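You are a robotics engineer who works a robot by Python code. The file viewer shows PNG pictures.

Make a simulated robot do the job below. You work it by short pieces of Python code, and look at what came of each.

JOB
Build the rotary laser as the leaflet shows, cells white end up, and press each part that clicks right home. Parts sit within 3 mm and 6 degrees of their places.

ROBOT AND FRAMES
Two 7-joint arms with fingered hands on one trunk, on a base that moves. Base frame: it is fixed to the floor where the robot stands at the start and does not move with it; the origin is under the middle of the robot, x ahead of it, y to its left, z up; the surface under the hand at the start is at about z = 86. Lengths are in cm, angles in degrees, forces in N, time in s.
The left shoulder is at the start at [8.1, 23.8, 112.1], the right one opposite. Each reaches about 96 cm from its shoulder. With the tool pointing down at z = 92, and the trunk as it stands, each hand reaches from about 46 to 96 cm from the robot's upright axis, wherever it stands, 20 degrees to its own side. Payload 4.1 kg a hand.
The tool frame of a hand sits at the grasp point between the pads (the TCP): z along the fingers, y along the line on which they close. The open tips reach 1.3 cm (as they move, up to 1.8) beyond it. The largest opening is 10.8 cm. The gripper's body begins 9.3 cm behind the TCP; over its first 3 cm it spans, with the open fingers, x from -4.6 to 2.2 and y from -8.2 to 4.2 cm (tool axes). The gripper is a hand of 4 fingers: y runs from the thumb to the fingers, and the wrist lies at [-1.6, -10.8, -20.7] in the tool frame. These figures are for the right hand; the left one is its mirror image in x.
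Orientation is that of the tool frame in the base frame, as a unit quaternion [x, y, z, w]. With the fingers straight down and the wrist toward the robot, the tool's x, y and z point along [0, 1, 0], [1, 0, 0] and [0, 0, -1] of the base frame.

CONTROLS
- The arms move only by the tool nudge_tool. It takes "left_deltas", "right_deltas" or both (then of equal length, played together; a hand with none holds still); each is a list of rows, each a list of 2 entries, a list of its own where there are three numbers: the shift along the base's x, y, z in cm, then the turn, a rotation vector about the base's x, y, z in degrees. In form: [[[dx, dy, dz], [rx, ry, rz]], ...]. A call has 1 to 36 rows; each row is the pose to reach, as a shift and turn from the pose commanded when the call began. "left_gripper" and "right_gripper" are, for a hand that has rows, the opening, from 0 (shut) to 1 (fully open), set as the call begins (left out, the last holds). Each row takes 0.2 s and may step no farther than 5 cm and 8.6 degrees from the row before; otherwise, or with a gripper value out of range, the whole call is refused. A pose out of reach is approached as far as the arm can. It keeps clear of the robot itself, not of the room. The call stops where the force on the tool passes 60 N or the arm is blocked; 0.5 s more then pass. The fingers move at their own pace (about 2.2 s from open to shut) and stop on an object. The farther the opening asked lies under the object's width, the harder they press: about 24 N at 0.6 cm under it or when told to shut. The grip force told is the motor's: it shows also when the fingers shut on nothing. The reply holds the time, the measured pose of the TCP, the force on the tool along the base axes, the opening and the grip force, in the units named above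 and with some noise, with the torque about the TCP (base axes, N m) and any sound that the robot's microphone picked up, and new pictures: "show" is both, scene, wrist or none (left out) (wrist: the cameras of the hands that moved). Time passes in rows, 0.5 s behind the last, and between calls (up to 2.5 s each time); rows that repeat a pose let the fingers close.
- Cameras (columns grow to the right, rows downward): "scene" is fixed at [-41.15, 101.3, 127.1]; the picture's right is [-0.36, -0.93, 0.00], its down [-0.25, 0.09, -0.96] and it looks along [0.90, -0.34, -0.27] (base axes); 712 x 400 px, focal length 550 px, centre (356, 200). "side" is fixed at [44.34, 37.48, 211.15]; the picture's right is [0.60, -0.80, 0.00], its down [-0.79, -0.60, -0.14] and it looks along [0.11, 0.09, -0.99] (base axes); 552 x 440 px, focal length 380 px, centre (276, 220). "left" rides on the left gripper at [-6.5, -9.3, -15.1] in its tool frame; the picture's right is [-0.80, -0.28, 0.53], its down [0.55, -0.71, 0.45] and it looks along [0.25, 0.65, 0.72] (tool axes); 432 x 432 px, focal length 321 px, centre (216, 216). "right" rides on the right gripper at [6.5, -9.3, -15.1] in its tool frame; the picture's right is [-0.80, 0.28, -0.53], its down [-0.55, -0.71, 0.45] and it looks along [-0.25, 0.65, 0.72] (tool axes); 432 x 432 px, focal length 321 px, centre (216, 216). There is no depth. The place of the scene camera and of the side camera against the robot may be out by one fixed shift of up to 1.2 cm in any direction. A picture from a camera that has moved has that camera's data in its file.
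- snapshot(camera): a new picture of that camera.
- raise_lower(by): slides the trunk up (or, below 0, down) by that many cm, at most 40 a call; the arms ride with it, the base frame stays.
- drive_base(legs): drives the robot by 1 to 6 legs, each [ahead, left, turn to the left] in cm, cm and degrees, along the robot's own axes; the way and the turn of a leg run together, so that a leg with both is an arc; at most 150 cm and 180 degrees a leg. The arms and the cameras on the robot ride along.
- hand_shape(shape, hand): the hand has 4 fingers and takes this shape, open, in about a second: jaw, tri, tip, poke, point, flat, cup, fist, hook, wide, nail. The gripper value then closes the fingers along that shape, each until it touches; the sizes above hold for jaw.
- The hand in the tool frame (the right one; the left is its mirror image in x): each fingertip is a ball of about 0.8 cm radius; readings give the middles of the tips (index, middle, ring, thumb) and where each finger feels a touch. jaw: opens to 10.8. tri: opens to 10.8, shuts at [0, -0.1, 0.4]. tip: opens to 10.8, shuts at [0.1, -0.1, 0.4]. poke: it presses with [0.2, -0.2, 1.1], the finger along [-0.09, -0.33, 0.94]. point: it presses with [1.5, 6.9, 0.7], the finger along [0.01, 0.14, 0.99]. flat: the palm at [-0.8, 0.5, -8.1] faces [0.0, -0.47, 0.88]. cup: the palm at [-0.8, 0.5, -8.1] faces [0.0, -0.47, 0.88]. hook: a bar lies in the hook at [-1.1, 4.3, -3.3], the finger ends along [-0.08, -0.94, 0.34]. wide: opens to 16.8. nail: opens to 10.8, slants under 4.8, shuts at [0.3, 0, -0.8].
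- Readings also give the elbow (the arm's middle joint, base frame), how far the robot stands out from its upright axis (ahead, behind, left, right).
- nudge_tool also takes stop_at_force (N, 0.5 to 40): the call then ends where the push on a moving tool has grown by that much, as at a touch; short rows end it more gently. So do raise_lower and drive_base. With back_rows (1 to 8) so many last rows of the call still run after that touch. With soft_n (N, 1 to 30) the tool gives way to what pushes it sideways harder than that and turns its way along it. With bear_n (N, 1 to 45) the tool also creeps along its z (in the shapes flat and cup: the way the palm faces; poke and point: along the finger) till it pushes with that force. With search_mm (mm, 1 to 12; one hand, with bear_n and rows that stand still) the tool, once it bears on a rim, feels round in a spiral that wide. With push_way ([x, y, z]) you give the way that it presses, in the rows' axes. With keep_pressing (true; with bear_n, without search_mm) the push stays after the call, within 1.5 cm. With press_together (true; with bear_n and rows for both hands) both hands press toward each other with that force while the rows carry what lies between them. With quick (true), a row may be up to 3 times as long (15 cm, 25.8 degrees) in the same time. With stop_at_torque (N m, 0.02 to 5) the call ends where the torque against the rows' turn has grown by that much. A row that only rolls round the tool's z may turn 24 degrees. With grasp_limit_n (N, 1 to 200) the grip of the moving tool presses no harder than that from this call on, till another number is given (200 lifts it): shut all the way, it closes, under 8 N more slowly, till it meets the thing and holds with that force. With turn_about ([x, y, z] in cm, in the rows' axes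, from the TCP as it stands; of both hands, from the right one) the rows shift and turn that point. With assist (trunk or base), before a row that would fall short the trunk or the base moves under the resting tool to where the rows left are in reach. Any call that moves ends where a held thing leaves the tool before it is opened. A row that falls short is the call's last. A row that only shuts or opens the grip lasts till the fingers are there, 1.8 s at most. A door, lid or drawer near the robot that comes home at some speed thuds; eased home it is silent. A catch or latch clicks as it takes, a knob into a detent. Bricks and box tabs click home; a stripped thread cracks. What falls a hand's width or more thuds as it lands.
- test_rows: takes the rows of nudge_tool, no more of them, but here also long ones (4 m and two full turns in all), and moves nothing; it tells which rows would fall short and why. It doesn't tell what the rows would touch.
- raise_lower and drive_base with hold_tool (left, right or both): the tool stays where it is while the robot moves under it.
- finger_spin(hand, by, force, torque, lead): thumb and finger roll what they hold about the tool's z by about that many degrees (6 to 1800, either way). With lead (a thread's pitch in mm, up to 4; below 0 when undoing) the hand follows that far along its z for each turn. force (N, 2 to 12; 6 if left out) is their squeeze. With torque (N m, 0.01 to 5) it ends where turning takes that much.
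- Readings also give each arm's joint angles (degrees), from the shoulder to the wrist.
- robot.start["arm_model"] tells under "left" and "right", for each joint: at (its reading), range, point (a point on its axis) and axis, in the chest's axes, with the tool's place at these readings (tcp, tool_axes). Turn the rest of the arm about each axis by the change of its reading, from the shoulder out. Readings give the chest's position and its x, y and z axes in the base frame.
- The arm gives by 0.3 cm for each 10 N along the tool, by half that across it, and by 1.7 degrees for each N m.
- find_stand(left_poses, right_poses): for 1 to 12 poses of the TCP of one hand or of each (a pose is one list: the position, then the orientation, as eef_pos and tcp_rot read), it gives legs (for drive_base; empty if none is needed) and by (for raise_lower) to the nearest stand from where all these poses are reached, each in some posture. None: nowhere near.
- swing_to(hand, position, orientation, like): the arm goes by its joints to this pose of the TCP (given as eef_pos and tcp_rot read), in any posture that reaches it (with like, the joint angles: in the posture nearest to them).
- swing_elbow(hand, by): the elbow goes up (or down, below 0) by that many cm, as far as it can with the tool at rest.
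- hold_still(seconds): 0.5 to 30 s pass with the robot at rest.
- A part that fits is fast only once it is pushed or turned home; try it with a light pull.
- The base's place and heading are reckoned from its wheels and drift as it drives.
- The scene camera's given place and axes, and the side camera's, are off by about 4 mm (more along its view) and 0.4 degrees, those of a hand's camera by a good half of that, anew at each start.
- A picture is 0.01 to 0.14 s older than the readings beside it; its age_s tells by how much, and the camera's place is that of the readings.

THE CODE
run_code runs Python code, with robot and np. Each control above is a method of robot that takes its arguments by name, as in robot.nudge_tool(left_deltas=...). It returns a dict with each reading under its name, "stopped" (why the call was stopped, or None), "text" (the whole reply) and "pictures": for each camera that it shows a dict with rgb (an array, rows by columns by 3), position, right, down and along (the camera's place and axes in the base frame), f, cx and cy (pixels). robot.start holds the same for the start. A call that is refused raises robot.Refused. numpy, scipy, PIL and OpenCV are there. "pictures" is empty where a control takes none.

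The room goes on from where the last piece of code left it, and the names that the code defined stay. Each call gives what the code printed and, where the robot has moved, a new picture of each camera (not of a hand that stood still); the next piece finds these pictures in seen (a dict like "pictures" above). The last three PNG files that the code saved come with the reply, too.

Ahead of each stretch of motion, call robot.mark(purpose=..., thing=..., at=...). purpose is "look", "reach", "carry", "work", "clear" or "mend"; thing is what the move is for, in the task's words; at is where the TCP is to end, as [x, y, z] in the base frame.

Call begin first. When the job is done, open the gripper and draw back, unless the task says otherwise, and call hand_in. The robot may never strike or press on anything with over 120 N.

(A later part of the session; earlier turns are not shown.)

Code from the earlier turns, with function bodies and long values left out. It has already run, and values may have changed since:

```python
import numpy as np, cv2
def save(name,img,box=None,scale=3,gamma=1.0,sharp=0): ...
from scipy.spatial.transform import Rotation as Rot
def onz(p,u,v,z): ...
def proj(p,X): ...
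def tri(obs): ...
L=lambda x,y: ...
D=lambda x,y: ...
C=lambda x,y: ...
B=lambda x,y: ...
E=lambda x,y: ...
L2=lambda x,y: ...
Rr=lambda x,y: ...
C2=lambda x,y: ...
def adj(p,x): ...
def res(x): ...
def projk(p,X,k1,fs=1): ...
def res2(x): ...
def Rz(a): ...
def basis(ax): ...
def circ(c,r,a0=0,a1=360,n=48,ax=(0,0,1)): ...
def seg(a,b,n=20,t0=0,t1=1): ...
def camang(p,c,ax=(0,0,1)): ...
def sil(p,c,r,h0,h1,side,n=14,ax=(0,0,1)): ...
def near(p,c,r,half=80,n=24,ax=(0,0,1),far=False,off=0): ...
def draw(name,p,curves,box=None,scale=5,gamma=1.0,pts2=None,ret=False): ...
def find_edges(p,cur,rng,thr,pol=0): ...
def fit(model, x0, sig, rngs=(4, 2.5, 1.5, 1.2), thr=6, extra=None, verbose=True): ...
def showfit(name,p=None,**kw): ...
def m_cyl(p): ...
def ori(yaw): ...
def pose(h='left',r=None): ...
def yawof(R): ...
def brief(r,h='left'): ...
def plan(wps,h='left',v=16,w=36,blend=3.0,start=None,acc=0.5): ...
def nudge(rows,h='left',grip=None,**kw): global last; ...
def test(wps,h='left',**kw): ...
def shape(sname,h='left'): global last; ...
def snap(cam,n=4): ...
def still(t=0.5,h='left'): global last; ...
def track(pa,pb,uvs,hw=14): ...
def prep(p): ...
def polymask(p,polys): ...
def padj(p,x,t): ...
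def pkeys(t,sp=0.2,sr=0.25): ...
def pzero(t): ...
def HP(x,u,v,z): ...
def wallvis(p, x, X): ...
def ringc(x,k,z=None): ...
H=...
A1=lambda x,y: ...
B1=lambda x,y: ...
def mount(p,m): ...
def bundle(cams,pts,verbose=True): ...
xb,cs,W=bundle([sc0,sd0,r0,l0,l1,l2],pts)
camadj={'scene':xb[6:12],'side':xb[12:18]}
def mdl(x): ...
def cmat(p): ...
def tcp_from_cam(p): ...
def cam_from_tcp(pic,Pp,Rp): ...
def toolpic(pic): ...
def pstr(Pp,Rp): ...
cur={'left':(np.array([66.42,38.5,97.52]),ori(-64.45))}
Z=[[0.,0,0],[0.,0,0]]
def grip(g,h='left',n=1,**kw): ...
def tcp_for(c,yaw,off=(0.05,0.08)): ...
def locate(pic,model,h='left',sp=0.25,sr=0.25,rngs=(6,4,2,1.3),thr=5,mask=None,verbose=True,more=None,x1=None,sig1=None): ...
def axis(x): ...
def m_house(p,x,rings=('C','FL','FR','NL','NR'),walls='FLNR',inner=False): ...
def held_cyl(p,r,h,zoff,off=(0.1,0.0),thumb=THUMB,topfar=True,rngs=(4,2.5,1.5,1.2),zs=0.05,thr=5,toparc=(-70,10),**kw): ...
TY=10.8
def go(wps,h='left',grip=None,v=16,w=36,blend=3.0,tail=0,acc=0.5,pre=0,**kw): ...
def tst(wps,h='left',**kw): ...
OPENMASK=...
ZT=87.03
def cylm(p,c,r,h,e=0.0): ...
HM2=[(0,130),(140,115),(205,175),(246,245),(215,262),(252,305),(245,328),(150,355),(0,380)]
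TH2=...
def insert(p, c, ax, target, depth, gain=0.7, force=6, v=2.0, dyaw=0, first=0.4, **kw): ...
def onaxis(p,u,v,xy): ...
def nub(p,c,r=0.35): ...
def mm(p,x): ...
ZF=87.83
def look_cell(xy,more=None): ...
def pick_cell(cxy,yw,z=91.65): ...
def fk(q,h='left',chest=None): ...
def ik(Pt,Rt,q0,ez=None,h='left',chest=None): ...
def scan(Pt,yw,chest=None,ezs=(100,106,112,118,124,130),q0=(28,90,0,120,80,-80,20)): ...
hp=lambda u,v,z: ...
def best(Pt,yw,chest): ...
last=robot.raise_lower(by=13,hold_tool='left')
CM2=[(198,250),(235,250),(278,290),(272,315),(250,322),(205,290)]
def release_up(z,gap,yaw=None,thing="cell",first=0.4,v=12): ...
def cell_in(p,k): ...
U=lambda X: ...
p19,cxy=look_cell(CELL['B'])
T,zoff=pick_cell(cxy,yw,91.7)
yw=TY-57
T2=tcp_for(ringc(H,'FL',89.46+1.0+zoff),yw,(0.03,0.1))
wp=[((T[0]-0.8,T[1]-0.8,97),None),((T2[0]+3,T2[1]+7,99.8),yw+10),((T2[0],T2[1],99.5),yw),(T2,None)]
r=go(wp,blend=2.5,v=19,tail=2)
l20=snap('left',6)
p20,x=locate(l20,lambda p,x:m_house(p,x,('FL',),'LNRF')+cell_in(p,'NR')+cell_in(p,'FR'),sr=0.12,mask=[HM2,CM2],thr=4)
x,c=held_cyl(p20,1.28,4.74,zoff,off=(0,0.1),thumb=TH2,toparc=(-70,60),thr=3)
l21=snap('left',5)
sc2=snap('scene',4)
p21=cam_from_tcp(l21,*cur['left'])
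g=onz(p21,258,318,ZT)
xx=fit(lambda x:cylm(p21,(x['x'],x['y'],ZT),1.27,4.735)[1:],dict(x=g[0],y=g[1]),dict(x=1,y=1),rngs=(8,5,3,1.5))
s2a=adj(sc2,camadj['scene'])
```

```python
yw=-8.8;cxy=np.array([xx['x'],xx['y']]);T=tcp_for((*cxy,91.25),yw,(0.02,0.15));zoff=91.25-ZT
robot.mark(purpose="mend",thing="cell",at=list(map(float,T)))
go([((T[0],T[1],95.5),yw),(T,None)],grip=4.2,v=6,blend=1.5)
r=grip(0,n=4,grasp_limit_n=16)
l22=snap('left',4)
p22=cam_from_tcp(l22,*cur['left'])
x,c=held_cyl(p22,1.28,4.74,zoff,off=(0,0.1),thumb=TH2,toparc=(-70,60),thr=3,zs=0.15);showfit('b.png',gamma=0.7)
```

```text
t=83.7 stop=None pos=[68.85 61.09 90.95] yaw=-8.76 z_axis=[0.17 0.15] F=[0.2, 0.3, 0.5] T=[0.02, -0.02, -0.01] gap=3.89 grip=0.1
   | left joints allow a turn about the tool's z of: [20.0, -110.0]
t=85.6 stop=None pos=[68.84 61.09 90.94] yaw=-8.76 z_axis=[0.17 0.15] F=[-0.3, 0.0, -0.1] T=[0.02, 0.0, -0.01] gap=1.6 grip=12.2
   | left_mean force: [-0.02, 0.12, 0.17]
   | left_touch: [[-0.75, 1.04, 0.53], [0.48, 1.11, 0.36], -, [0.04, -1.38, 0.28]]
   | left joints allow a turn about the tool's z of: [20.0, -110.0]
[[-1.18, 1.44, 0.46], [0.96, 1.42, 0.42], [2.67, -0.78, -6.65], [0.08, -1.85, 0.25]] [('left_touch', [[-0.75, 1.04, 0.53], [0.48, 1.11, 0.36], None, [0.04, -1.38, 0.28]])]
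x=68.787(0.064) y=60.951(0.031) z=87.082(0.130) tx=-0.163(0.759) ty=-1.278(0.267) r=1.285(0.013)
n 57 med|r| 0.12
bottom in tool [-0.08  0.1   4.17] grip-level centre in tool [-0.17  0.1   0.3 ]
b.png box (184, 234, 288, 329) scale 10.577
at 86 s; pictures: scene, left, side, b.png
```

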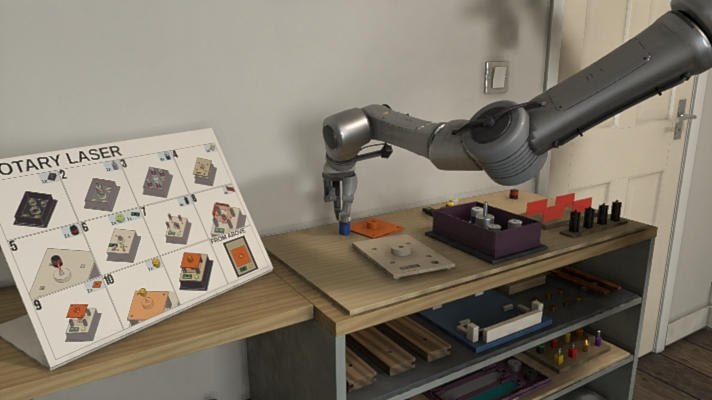

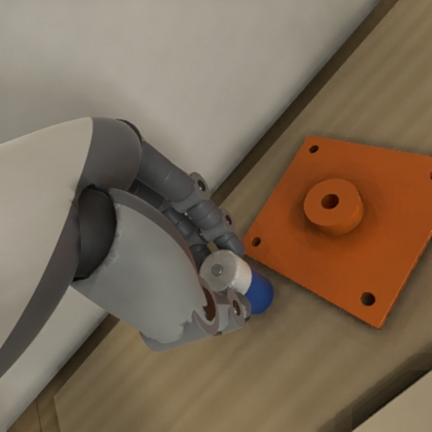

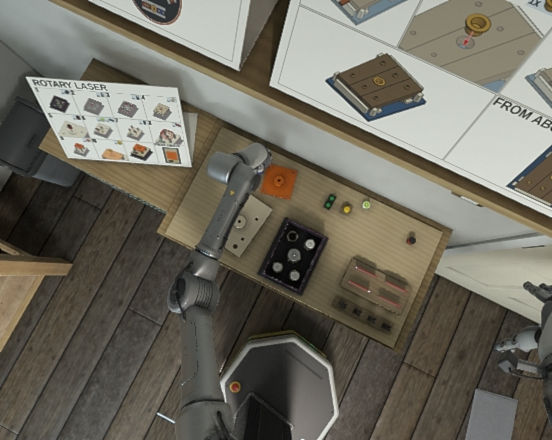

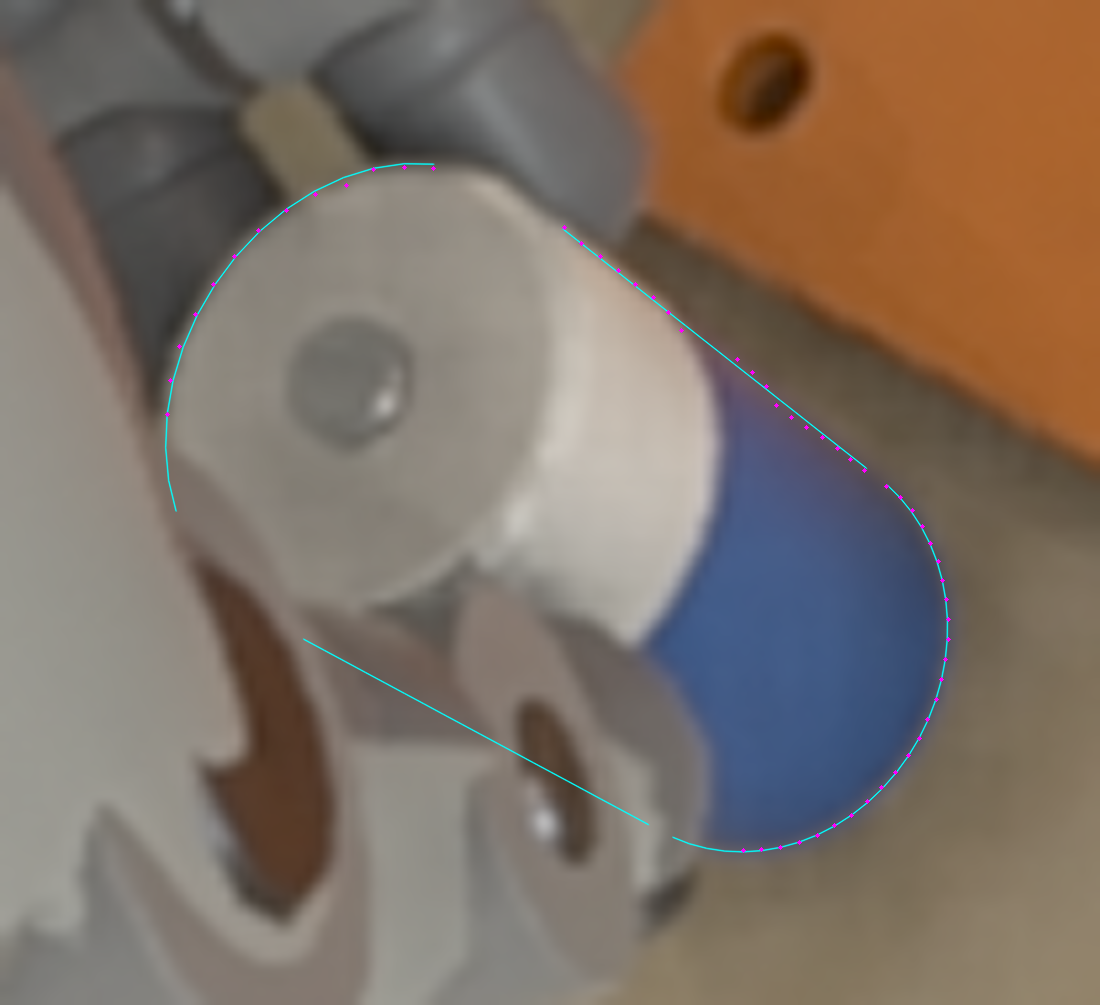

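```python
yw=TY-56
T2=tcp_for(ringc(H,'FL',89.46+1.0+zoff),yw,(-0.05,0.1))
robot.mark(purpose="carry",thing="cell",at=[float(T2[0]),float(T2[1]),92.1])
r=go([((T[0],T[1],92.4),None)],v=4);print(r['left_fingertips'])
l23=snap('left',3);print(track(l22,l23,[(217,270)],7))
```

```text
t=86.9 stop=None pos=[68.96 61.11 92.12] yaw=-8.76 z_axis=[0.17 0.15] F=[-0.3, -0.4, -1.5] T=[-0.02, 0.0, 0.0] gap=1.57 grip=15.7
   | left_touch: [[-0.75, 1.17, 0.51], [0.62, 0.96, 0.37], -, [-0.1, -1.27, 0.33]]
   | left joints allow a turn about the tool's z of: [20.0, -120.0]
[[-1.18, 1.44, 0.46], [0.96, 1.42, 0.42], [2.7, -0.47, -7.08], [0.07, -1.82, 0.25]]
[[ 0.3  -1.56]]
at 87 s; pictures: scene, left, side
```

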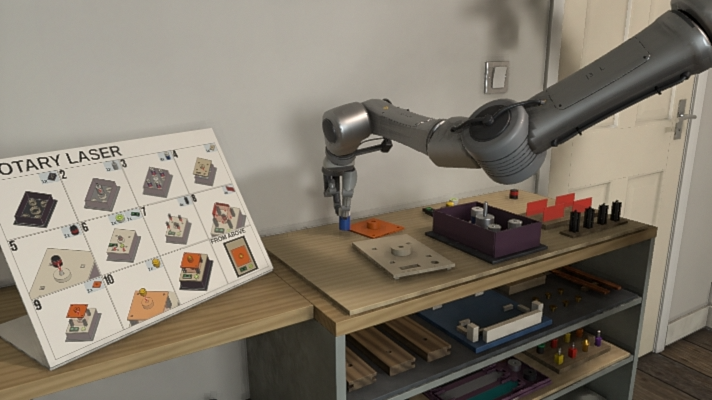

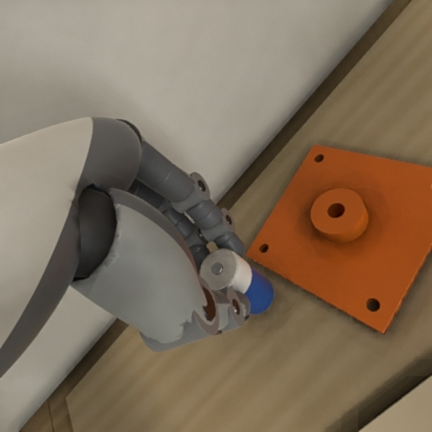

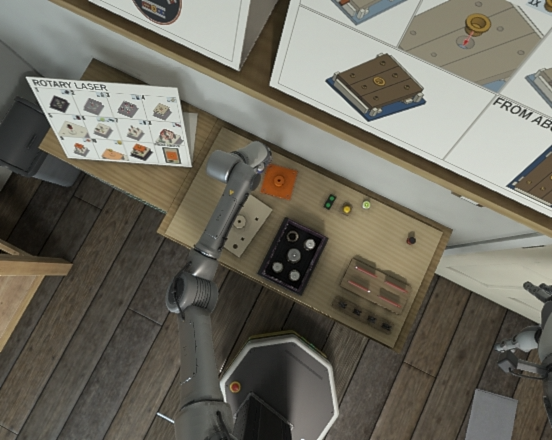

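```python
wp=[((T[0]-0.5,T[1]-0.8,96.5),None),((T2[0]+3,T2[1]+7,99.3),yw+8),((T2[0],T2[1],99.0),yw),(T2,None)]
r=go(wp,blend=2.5,v=15,w=30,tail=2);print(r['left_elbow'],r['left_joint angles'])
if not r['stopped']:
    l20=snap('left',6)
    p20,x=locate(l20,lambda p,x:m_house(p,x,('FL',),'LNRF')+cell_in(p,'NR')+cell_in(p,'FR'),sr=0.12,mask=[HM2,CM2],thr=4);showfit('a.png',box=(110,100,432,432),scale=3.3,gamma=0.7)
    x,c=held_cyl(p20,1.28,4.74,zoff,off=(0,0.1),thumb=TH2,toparc=(-70,60),thr=3);showfit('b.png',gamma=0.7);print(ringc(H,'FL')-c)
```

```text
t=91.4 stop=None pos=[57.45 39.27 94.43] yaw=-45.33 z_axis=[-0.06 -0.15] F=[1.0, -1.0, -1.0] T=[0.03, 0.03, -0.02] gap=1.45 grip=16.1
   | left_mean force: [-0.03, -0.02, -0.6]
   | left_touch: [[-0.76, 1.08, 0.53], [0.67, 1.02, 0.44], -, [0.02, -1.3, 0.33]]
   | left joints allow a turn about the tool's z of: [170.0, -250.0]
[16.89, 50.13, 108.78] [11.0, 44.8, -4.6, 106.5, 64.5, -74.8, -26.0]
Kx=0.139(0.036) Ky=0.174(0.033) Kz=-0.088(0.031) Ka=-0.085(0.105) Kb=-0.049(0.092) Kc=-0.129(0.058)
n 109 med|r| 0.15
vision TCP [57.37 39.24 94.6 ] yaw=-45.33 zax=[ 0.05 -0.09]  | cur [57.22 39.11 94.68] yaw=-45.20 zax=[0. 0.]
a.png box (110, 100, 432, 432) scale 3.3
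x=57.379(0.033) y=39.047(0.012) z=90.399(0.049) tx=-0.051(0.525) ty=-0.593(0.335) r=1.301(0.013)
n 57 med|r| 0.12
bottom in tool [-0.12  0.14  4.21] grip-level centre in tool [-0.15  0.17  0.34]
b.png box (184, 233, 289, 329) scale 10.476
[-0.12 -0.04 -0.94]
at 91 s; pictures: scene, left, side, a.png, b.png
```

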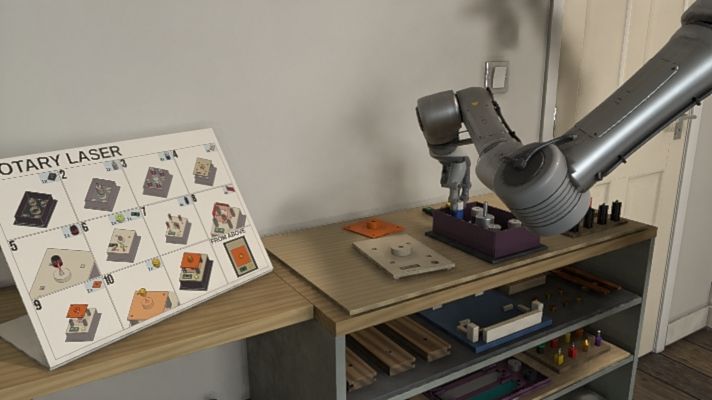

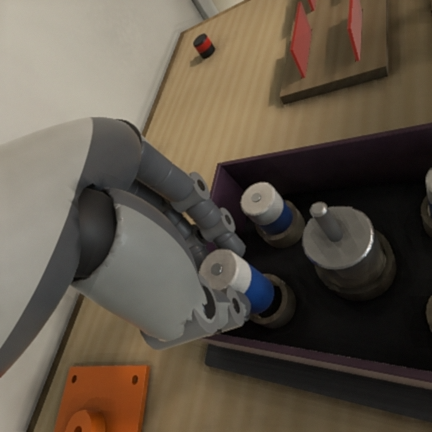

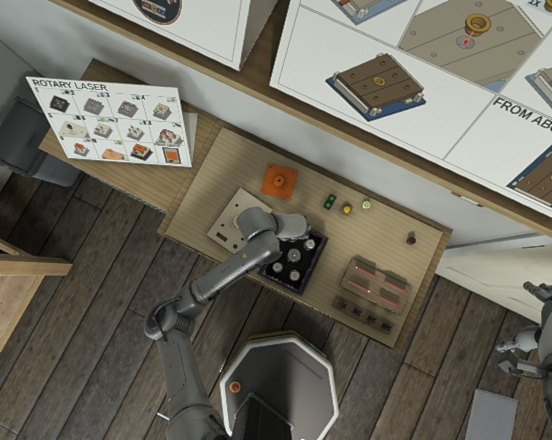

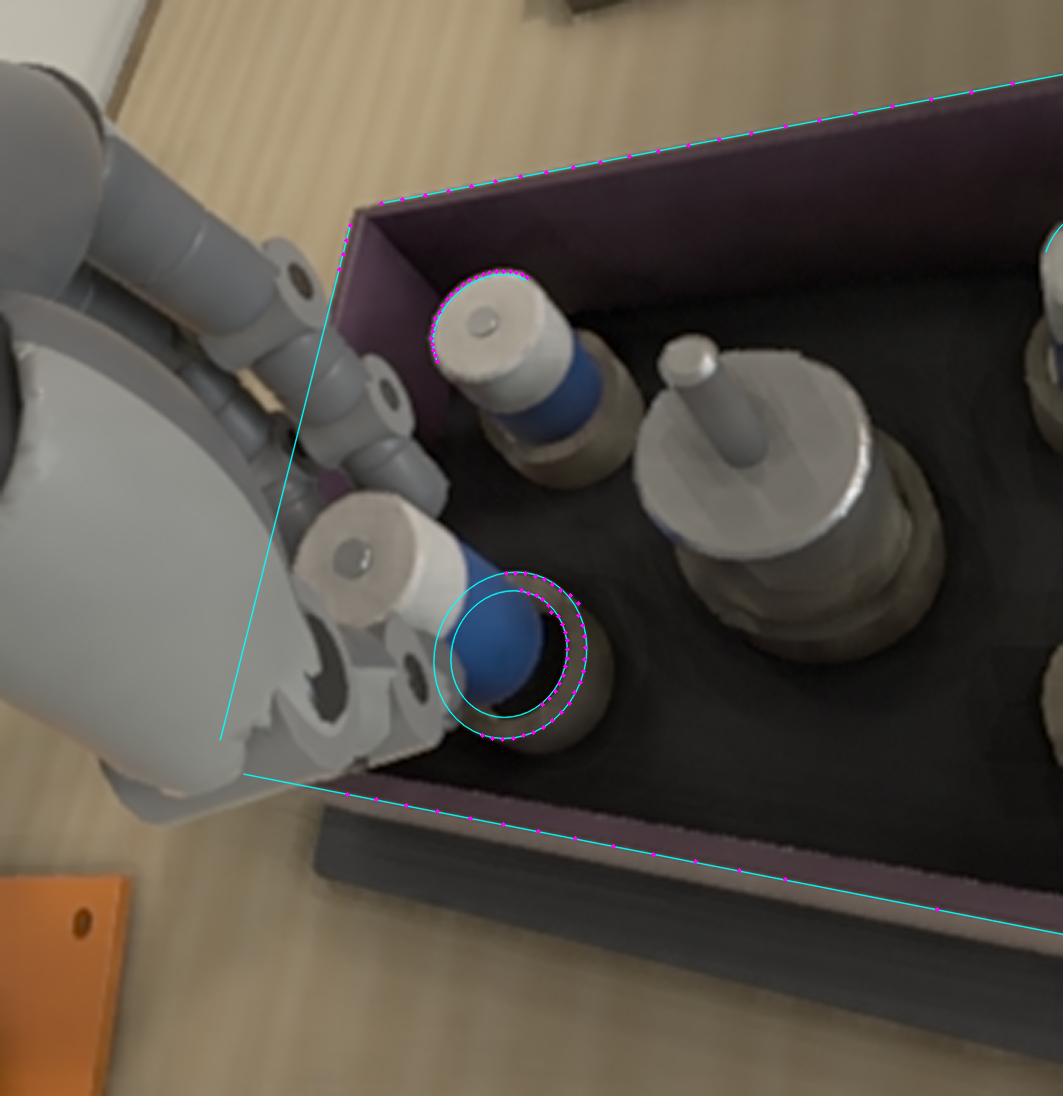

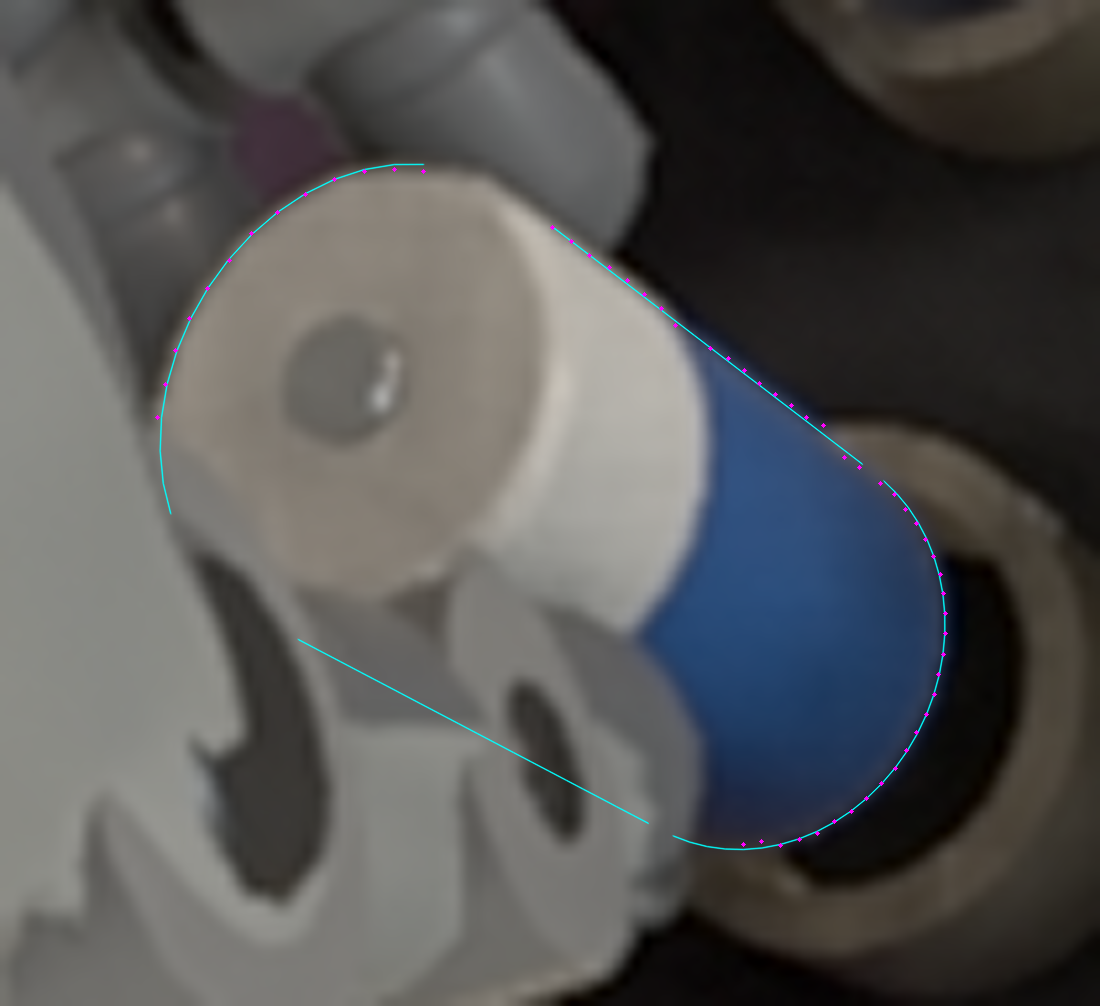

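```python
r=insert(p20,c,axis(x),ringc(H,'FL'),2.9,gain=0.4,force=5)
l24=snap('left',4)
p24,_=locate(l24,lambda p,x:m_house(p,x,(),'LNRF')+cell_in(p,'FR'),sr=0.12,mask=[HM2,CM2],thr=4)
uv,xx=nub(p24,(*ringc(H,'FL')[:2],92.75));print(uv,onaxis(p24,*uv,ringc(H,'FL')))
```

```text
t=93.7 stop=None pos=[57.39 39.19 91.78] yaw=-45.33 z_axis=[-0.06 -0.15] F=[0.8, -1.4, 5.1] T=[-0.02, -0.03, -0.02] gap=1.51 grip=15.7
   | left_touch: [[-0.76, 1.1, 0.47], [0.56, 1.02, 0.45], -, [-0.13, -1.36, 0.28]]
   | left joints allow a turn about the tool's z of: [170.0, -250.0]
Kx=-0.006(0.041) Ky=0.042(0.030) Kz=0.173(0.033) Ka=-0.044(0.117) Kb=-0.101(0.093) Kc=-0.078(0.071)
n 64 med|r| 0.26
vision TCP [57.26 39.22 91.9 ] yaw=-45.28 zax=[ 0.08 -0.28]  | cur [57.24 39.21 91.7 ] yaw=-45.20 zax=[-0.02 -0.24]
[216.48 269.02] (np.float64(92.63992758307536), np.float64(0.0054901412931025306))
at 94 s; pictures: scene, left, side
```

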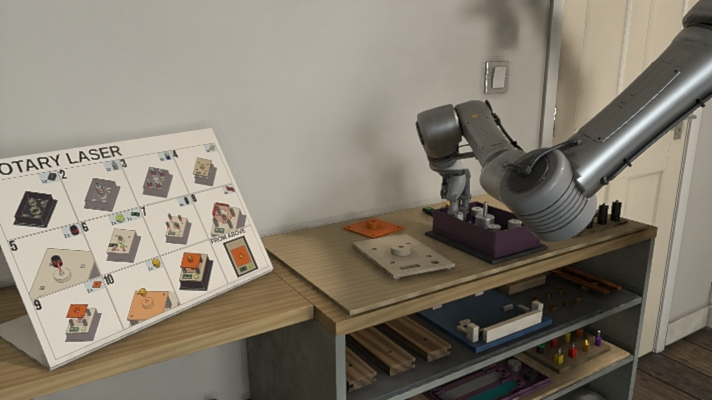

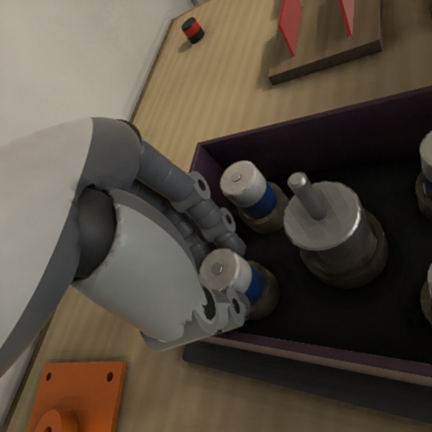

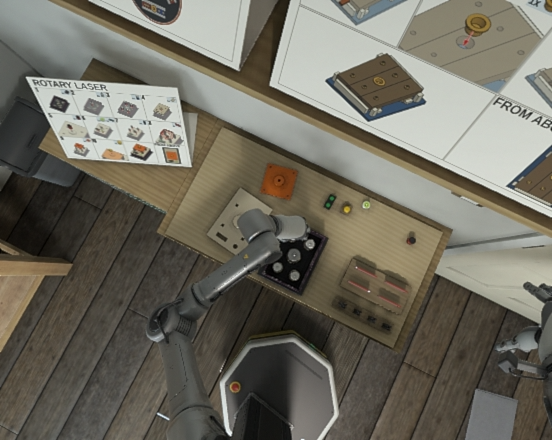

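```python
cur['left']=(np.array([57.26,39.21,91.72]),cur['left'][1])
release_up(96.5,2.7,first=0.5)
DK=np.mean([W['deckh%d'%i] for i in(1,2,3,4)],0);print(DK)
yw=-86.0;T=tcp_for((DK[0],DK[1],89.5),yw,(0.05,0.05))
wp=[((53,50,97.5),-72),((T[0],T[1],94.0),yw)]
tst(wp+[(T,None)]);l25=snap('left',4)
```

```text
t=95.6 stop=None pos=[57.48 39.1  96.38] yaw=-45.33 z_axis=[-0.06 -0.15] F=[0.1, 0.7, -0.4] T=[-0.02, 0.03, 0.0] gap=2.66 grip=0.1
   | left joints allow a turn about the tool's z of: [170.0, -260.0]
[50.74 55.59 88.25]
9 every row is in reach
at 96 s; pictures: scene, left, side
```

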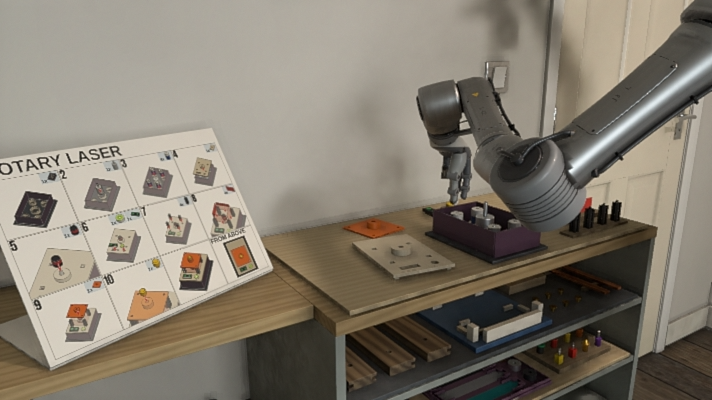

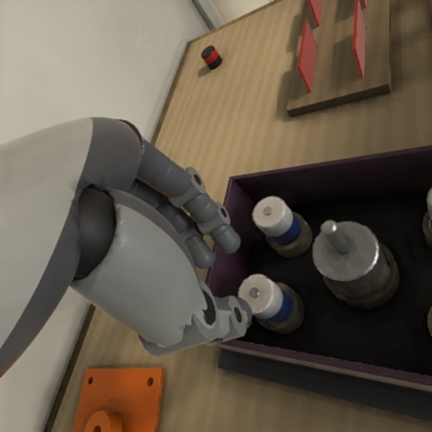

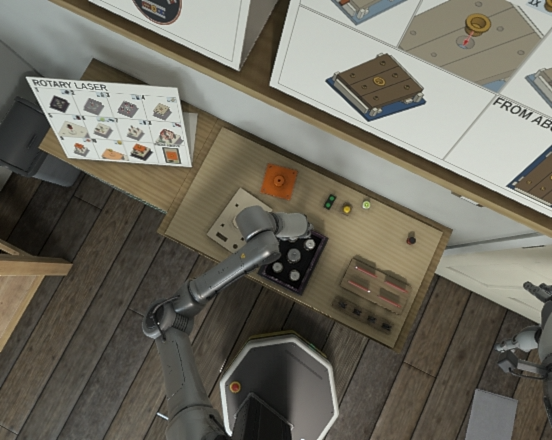

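```python
robot.mark(purpose="reach",thing="deck",at=list(map(float,T)))
r=go(wp,grip=6.0,blend=4,v=16,w=34,tail=2);print(r['left_elbow'],r['left_joint angles'])
l26=snap('left',6);sc3=snap('scene',4)
save('a.png',l26['rgb'],(100,130,432,432),4,gamma=0.9)
```

```text
t=98.0 stop=None pos=[50.85 55.54 93.85] yaw=-86.33 z_axis=[ 0.24 -0.22] F=[0.7, -0.4, -0.5] T=[0.0, 0.02, 0.0] gap=5.79 grip=0.0
   | left_mean force: [0.3, -0.29, -0.09]
   | left joints allow a turn about the tool's z of: [110.0, -310.0]
[18.47, 55.65, 116.07] [15.8, 57.7, -1.2, 77.7, 94.0, -96.5, -86.9]
at 98 s; pictures: scene, left, side, a.png
```

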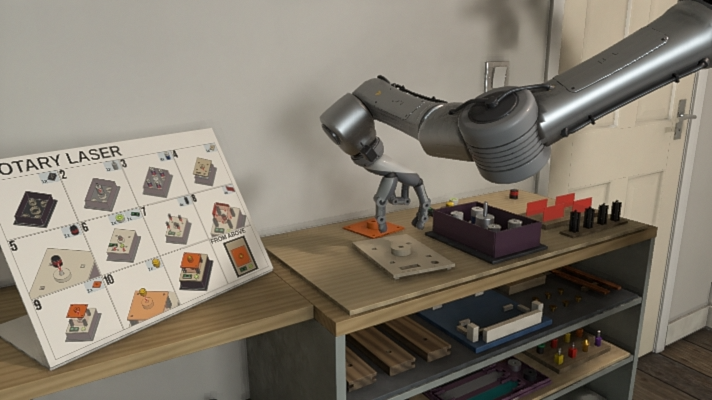

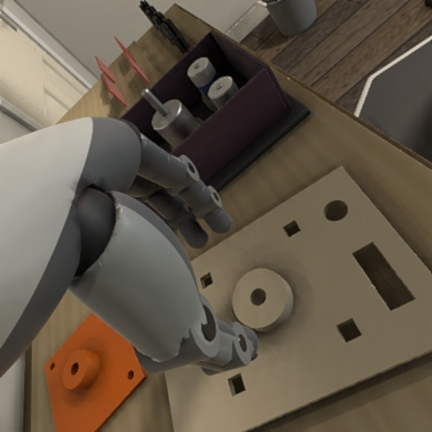

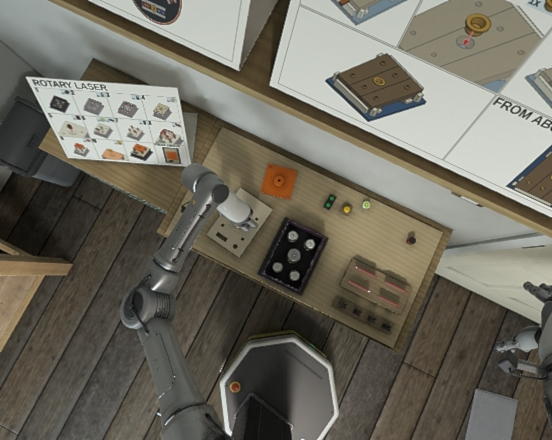

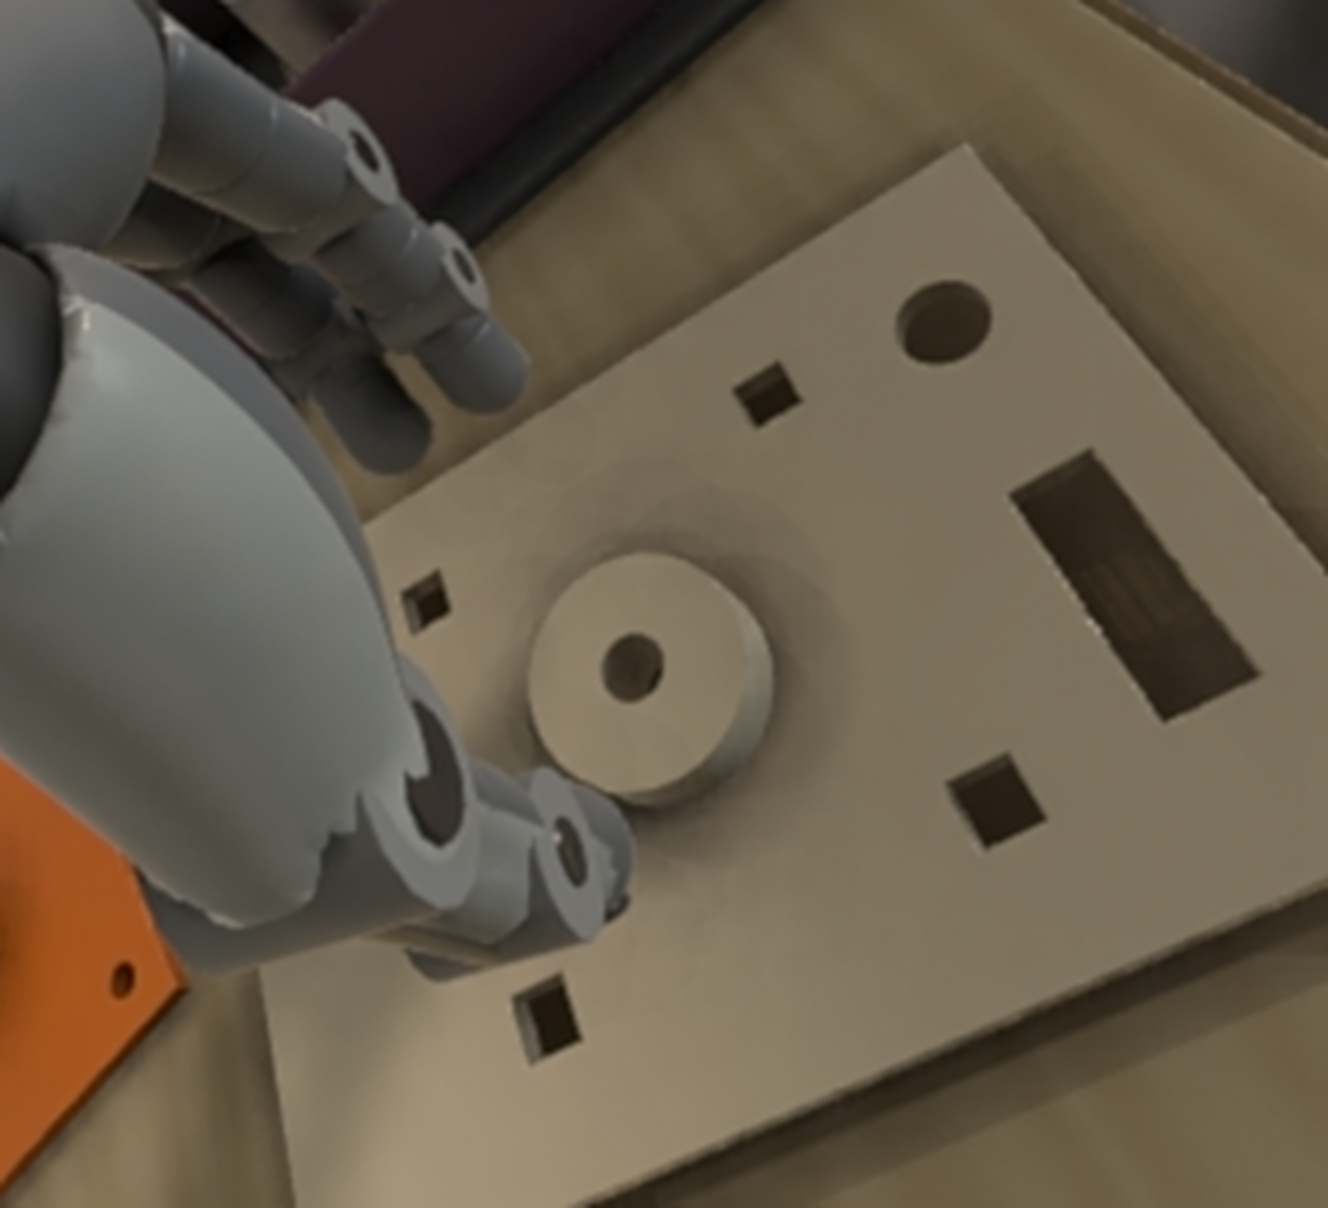

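```python
def DF(x,t='d'):
    R=Rot.from_rotvec(np.radians([x.get(t+'rx',0),x.get(t+'ry',0),0])).as_matrix()@Rz(x[t+'yaw']);o=np.array([x[t+'x'],x[t+'y'],x[t+'z']])
    return (lambda u,v,w=0:o+R@np.array([u,v,w])),R[:,2]
def rect(F,u,v,a,b,w=0,n=8,t0=0.15,sides=(0,1,2,3)):
    c=[F(u+a,v-b,w),F(u+a,v+b,w),F(u-a,v+b,w),F(u-a,v-b,w)]   # sides: far,left,near,right
    return [seg(c[i],c[(i+1)%4],n,t0,1-t0) for i in sides]
DM=dict(da=9.5,db=6.5,pu=4.0,pv=4.0,ph=0.5,ku=-7.3,kv=1.8,ka=0.75,kb=2.25,vu=-7.3,vv=-3.5,vr=0.8,br=2.0,bh=1.2,hr=0.52)
POST={'FL':(1,1),'FR':(1,-1),'NL':(-1,1),'NR':(-1,-1)}
def m_deck(p,x,sides=(0,1,2,3),posts=('FL','FR','NL','NR'),slot=True,vial=True,boss=True,hole=True):
    x={**DM,**x};F,ax=DF(x);out=rect(F,0,0,x['da'],x['db'],0,30,0.04,sides)
    for k in posts: out+=rect(F,POST[k][0]*x['pu'],POST[k][1]*x['pv'],x['ph'],x['ph'],n=6,t0=0.2)
    if slot: out+=rect(F,x['ku'],x['kv'],x['ka'],x['kb'],n=10)
    if vial: out.append(circ(F(x['vu'],x['vv']),x['vr'],n=24,ax=ax))
    if boss: out+=[circ(F(0,0,x['bh']),x['br'],n=40,ax=ax),near(p,F(0,0),x['br'],60,12,ax)]
    if hole: out.append(circ(F(0,0,x['bh']),x['hr'],n=20,ax=ax))
    return [(p,c) for c in out]
p0=cam_from_tcp(l26,*cur['left'])
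for nm,(u,v) in dict(vial=(943,322),s1=(1009,496),s2=(1091,450),s3=(1261,674),s4=(1166,721),NR=(768,396),NL=(997,801),FL=(547,1019),FR=(427,601),cor=(968,144)).items():
    print(nm,Rz(-2.25)@(onz(p0,100+u/4,130+v/4,88.25)-DK))
```

```text
vial [-7.39 -3.45  0.  ]
s1 [-6.7  -0.06  0.  ]
s2 [-8.12 -0.09  0.  ]
s3 [-8.18  3.91  0.  ]
s4 [-6.79  3.93  0.  ]
NR [-4.11 -3.98  0.  ]
NL [-4.21  3.94  0.  ]
FL [3.78 4.04 0.  ]
FR [ 3.82 -3.93  0.  ]
cor [-9.56 -6.48  0.  ]
at 98 s; pictures: none, as the robot has not moved
```

```python
DM.update(ku=-7.3,kv=1.93,ka=0.7,kb=2.0,vu=-7.25,vv=-3.47)
BP=dict(ba=10.5,bb=7.5,bz=87.83)
def m_base(p,x,sides):
    x={**H,**BP,**x};F=lambda u,v,w:HP(x,u,v,x['bz']+w)
    return [(p,c) for c in rect(F,0,0,x['ba'],x['bb'],0,30,0.05,sides)]
def m_corner(p,x,su,sv,z0=88.2,z1=92.6):
    x={**H,**x};return [(p,seg(HP(x,su*x['a'],sv*x['b'],z0),HP(x,su*x['a'],sv*x['b'],z1),12))]
def mm(p,x): return m_deck(p,x)+m_house(p,x,(),'LNR')+m_corner(p,x,-1,1)+[(p,near(p,ringc(H,k,ZF+4.74),1.27,far=True)) for k in('NR','NL')]
x1={**DM,'dx':DK[0]-0.15,'dy':DK[1],'dz':88.25,'dyaw':2.25}
p26,x=locate(l26,mm,sp=0.15,sr=0.12,mask=[OPENMASK],x1=x1,sig1=dict(dx=.3,dy=.3,dz=.05,dyaw=1,da=.02,db=.02,pu=.03,pv=.03,ph=.1,ku=.2,kv=.2,ka=.1,kb=.2,vu=.2,vv=.2,vr=.1,br=.2,bh=.3,hr=.1),rngs=(4,2.5,1.5,1.2),thr=3)
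showfit('a.png',box=(100,0,432,432),scale=3)
draw('b.png',p26,[m[1] for m in m_base(p26,{},(1,2))],(190,30,330,200),6,gamma=0.7)
```

```text
Kx=-0.033(0.049) Ky=0.113(0.056) Kz=0.049(0.050) Ka=-0.013(0.061) Kb=-0.028(0.069) Kc=-0.041(0.088) dx=50.583(0.033) dy=55.675(0.053) dz=88.243(0.039) dyaw=2.772(0.099) da=9.499(0.015) db=6.501(0.011) pu=4.007(0.008) pv=3.982(0.008) ph=0.516(0.004) ku=-7.296(0.013) kv=1.979(0.009) ka=0.713(0.006) kb=2.032(0.006) vu=-7.296(0.015) vv=-3.405(0.013) vr=0.816(0.007) br=1.987(0.006) bh=1.227(0.014) hr=0.567(0.007)
n 379 med|r| 0.13
vision TCP [50.65 55.74 94.05] yaw=-86.04 zax=[ 0.03 -0.01]  | cur [50.68 55.64 94.  ] yaw=-86.00 zax=[0. 0.]
a.png box (100, 0, 432, 432) scale 3
b.png box (190, 30, 330, 200) scale 6
at 98 s; pictures: a.png, b.png
```

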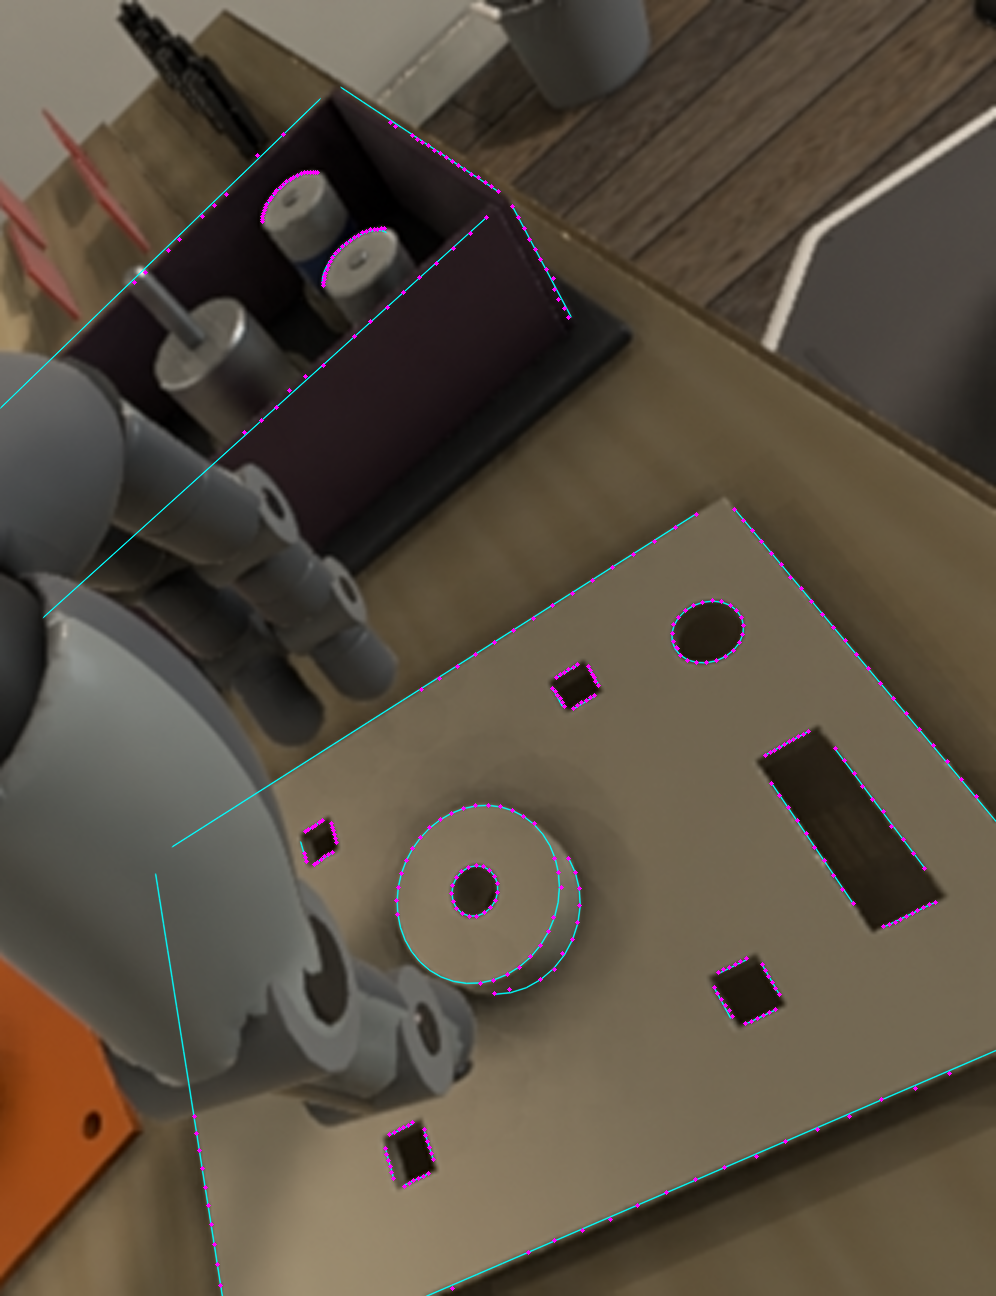

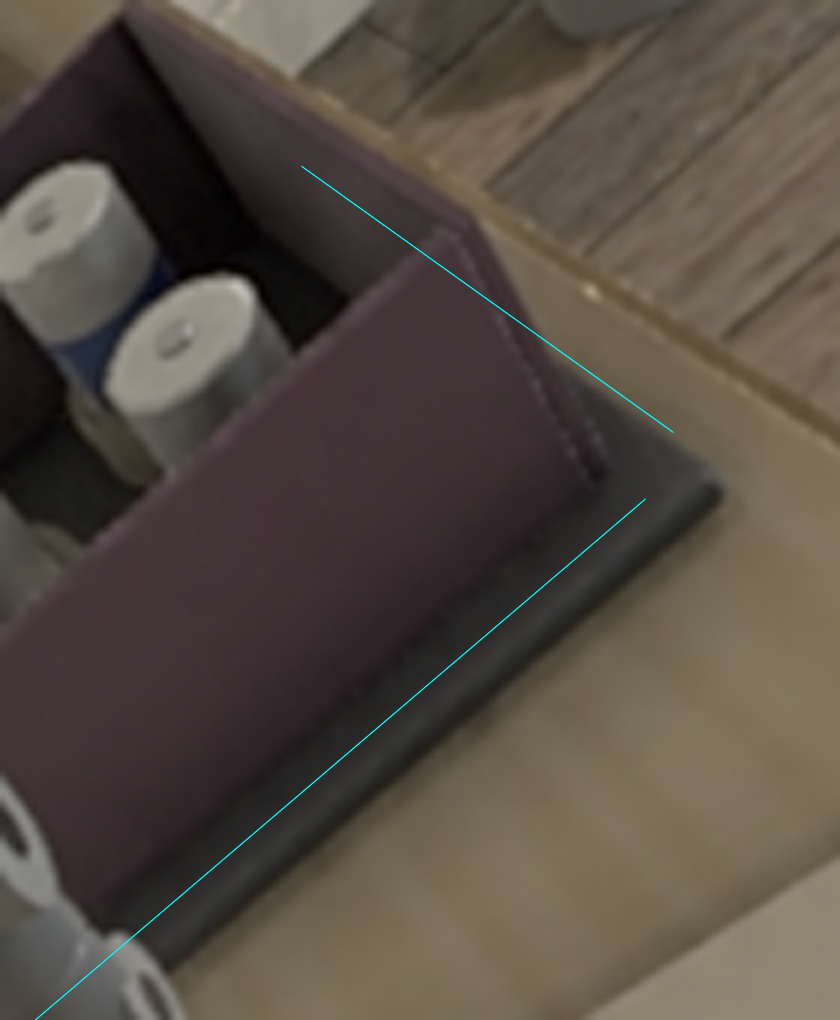

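```python
for k in DM: DM[k]=x[k]
DM.update(da=9.5,db=6.5,pu=4.0,pv=4.0,ku=-7.3,kv=2.0,vu=-7.3,vv=-3.4,br=2.0,bh=1.22)
DK=np.array([x['dx'],x['dy'],x['dz']]);DYAW=x['dyaw']
def ori2(yaw,pitch=-1.5): return ori(yaw)*Rot.from_euler('x',pitch,degrees=True)
cur['left']=(tcp_from_cam(p26)[0],ori(-86.0))
T=tcp_for((DK[0],DK[1],89.4),-86,(0.06,0.05))
go([((T[0],T[1],90.3),ori2(-86))],v=8,grip=5.4)
r=go([((T[0],T[1],88.9),None)],v=1.2,acc=0.2,stop_at_force=3);print(r['left_fingertips'])
```

```text
t=99.3 stop=None pos=[50.72 55.56 90.03] yaw=-86.45 z_axis=[ 0.17 -1.72] F=[-0.2, 0.2, 0.5] T=[-0.03, -0.01, 0.02] gap=5.46 grip=0.0
   | left joints allow a turn about the tool's z of: [100.0, -300.0]
t=100.8 stop=stopped in row 5 (left hand): the force on the tool changed by as much as was asked; the commanded pose now lies on the row's line, as far along as the tool got pos=[50.66 55.47 89.47] yaw=-86.33 z_axis=[ 0.17 -1.6 ] F=[-0.4, 0.7, -0.6] T=[-0.02, -0.03, 0.0] gap=5.46 grip=0.1
   | left joints allow a turn about the tool's z of: [100.0, -300.0]
   | stopped in row 5 (left hand): the force on the tool changed by as much as was asked; the commanded pose now lies on the row's line, as far along as the tool got
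[[-0.94, 3.52, 0.34], [1.07, 3.44, 0.41], [2.69, -0.71, -5.91], [0.38, -3.46, 0.32]]
at 101 s; pictures: scene, left, side
```

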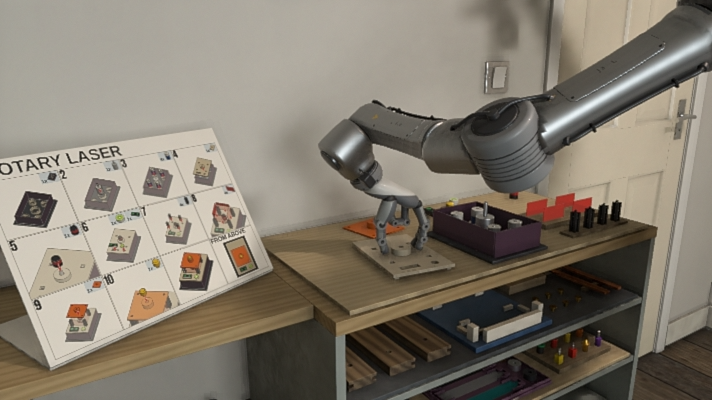

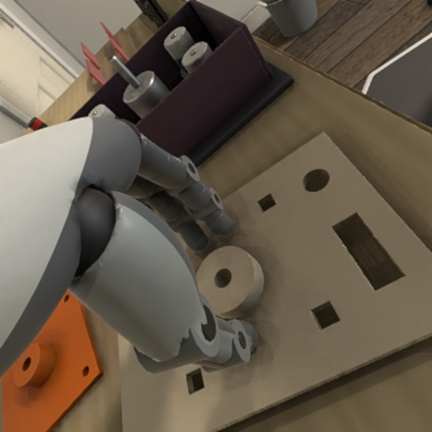

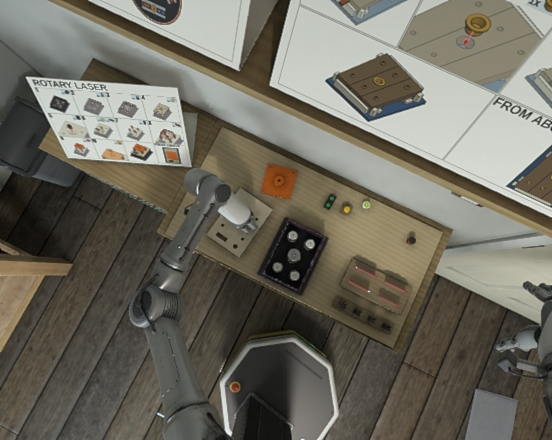

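```python
l27=snap('left',4)
XD=dict(dx=DK[0],dy=DK[1],dz=DK[2],dyaw=DYAW)
p27,x=locate(l27,lambda p,x:m_deck(p,x),sp=0.2,sr=0.2,mask=[OPENMASK],x1=XD,rngs=(5,2.5,1.5,1.2),thr=3)
Pp,Rp=tcp_from_cam(p27);print('boss in tool',Rp.inv().apply(DK+[0,0,0.8]-Pp),'tips z',[round((Pp+Rp.apply(t))[2]-DK[2],2) for t in last['left_fingertips']])
```

```text
Kx=-0.140(0.024) Ky=0.255(0.018) Kz=0.220(0.019) Ka=-0.090(0.071) Kb=0.160(0.071) Kc=0.292(0.035)
n 233 med|r| 0.12
vision TCP [50.53 55.74 89.69] yaw=-86.04 zax=[ 0.01 -1.69]  | cur [50.66 55.47 89.47] yaw=-86.33 zax=[ 0.17 -1.6 ]
boss in tool [0.05 0.05 0.64] tips z [np.float64(1.21), np.float64(1.13), np.float64(7.32), np.float64(1.02)]
at 101 s; pictures: none, as the robot has not moved
```

```python
r=nudge([Z]*4,bear_n=5);print(r['left_fingertips'])
l28=snap('left',3)
cur['left']=(Pp-[0,0,0.2],cur['left'][1])
p28,x=locate(l28,lambda p,x:m_deck(p,x),sp=0.2,sr=0.2,mask=[OPENMASK],x1=XD,rngs=(5,2.5,1.5,1.2),thr=3)
Pp,Rp=tcp_from_cam(p28);print('tips z',[round((Pp+Rp.apply(t))[2]-DK[2],2) for t in last['left_fingertips']])
sc4=snap('scene',4);save('a.png',sc4['rgb'],(360,200,450,275),12);save('b.png',l28['rgb'],(160,190,300,380),6)
```

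```text
t=102.0 stop=None pos=[50.64 55.51 89.45] yaw=-86.22 z_axis=[ 0.15 -1.14] F=[-1.3, -0.1, 6.8] T=[0.25, 0.07, 0.04] gap=5.4 grip=0.0
   | left_mean force: [-1.0, 0.22, 4.22]
   | left_touch: [-, -, -, [0.0, -3.82, 1.25]]
   | left joints allow a turn about the tool's z of: [100.0, -300.0]
[[-0.94, 3.52, 0.34], [1.07, 3.44, 0.41], [2.69, -0.71, -5.91], [0.38, -3.46, 0.32]]
Kx=-0.063(0.022) Ky=-0.059(0.019) Kz=0.219(0.019) Ka=0.207(0.071) Kb=0.090(0.067) Kc=0.396(0.034)
n 237 med|r| 0.12
vision TCP [50.5  55.78 89.66] yaw=-85.93 zax=[ 0.09 -1.39]  | cur [50.53 55.74 89.49] yaw=-86.33 zax=[ 0.17 -1.6 ]
tips z [np.float64(1.16), np.float64(1.09), np.float64(7.31), np.float64(1.01)]
at 102 s; pictures: scene, side, a.png, b.png
```

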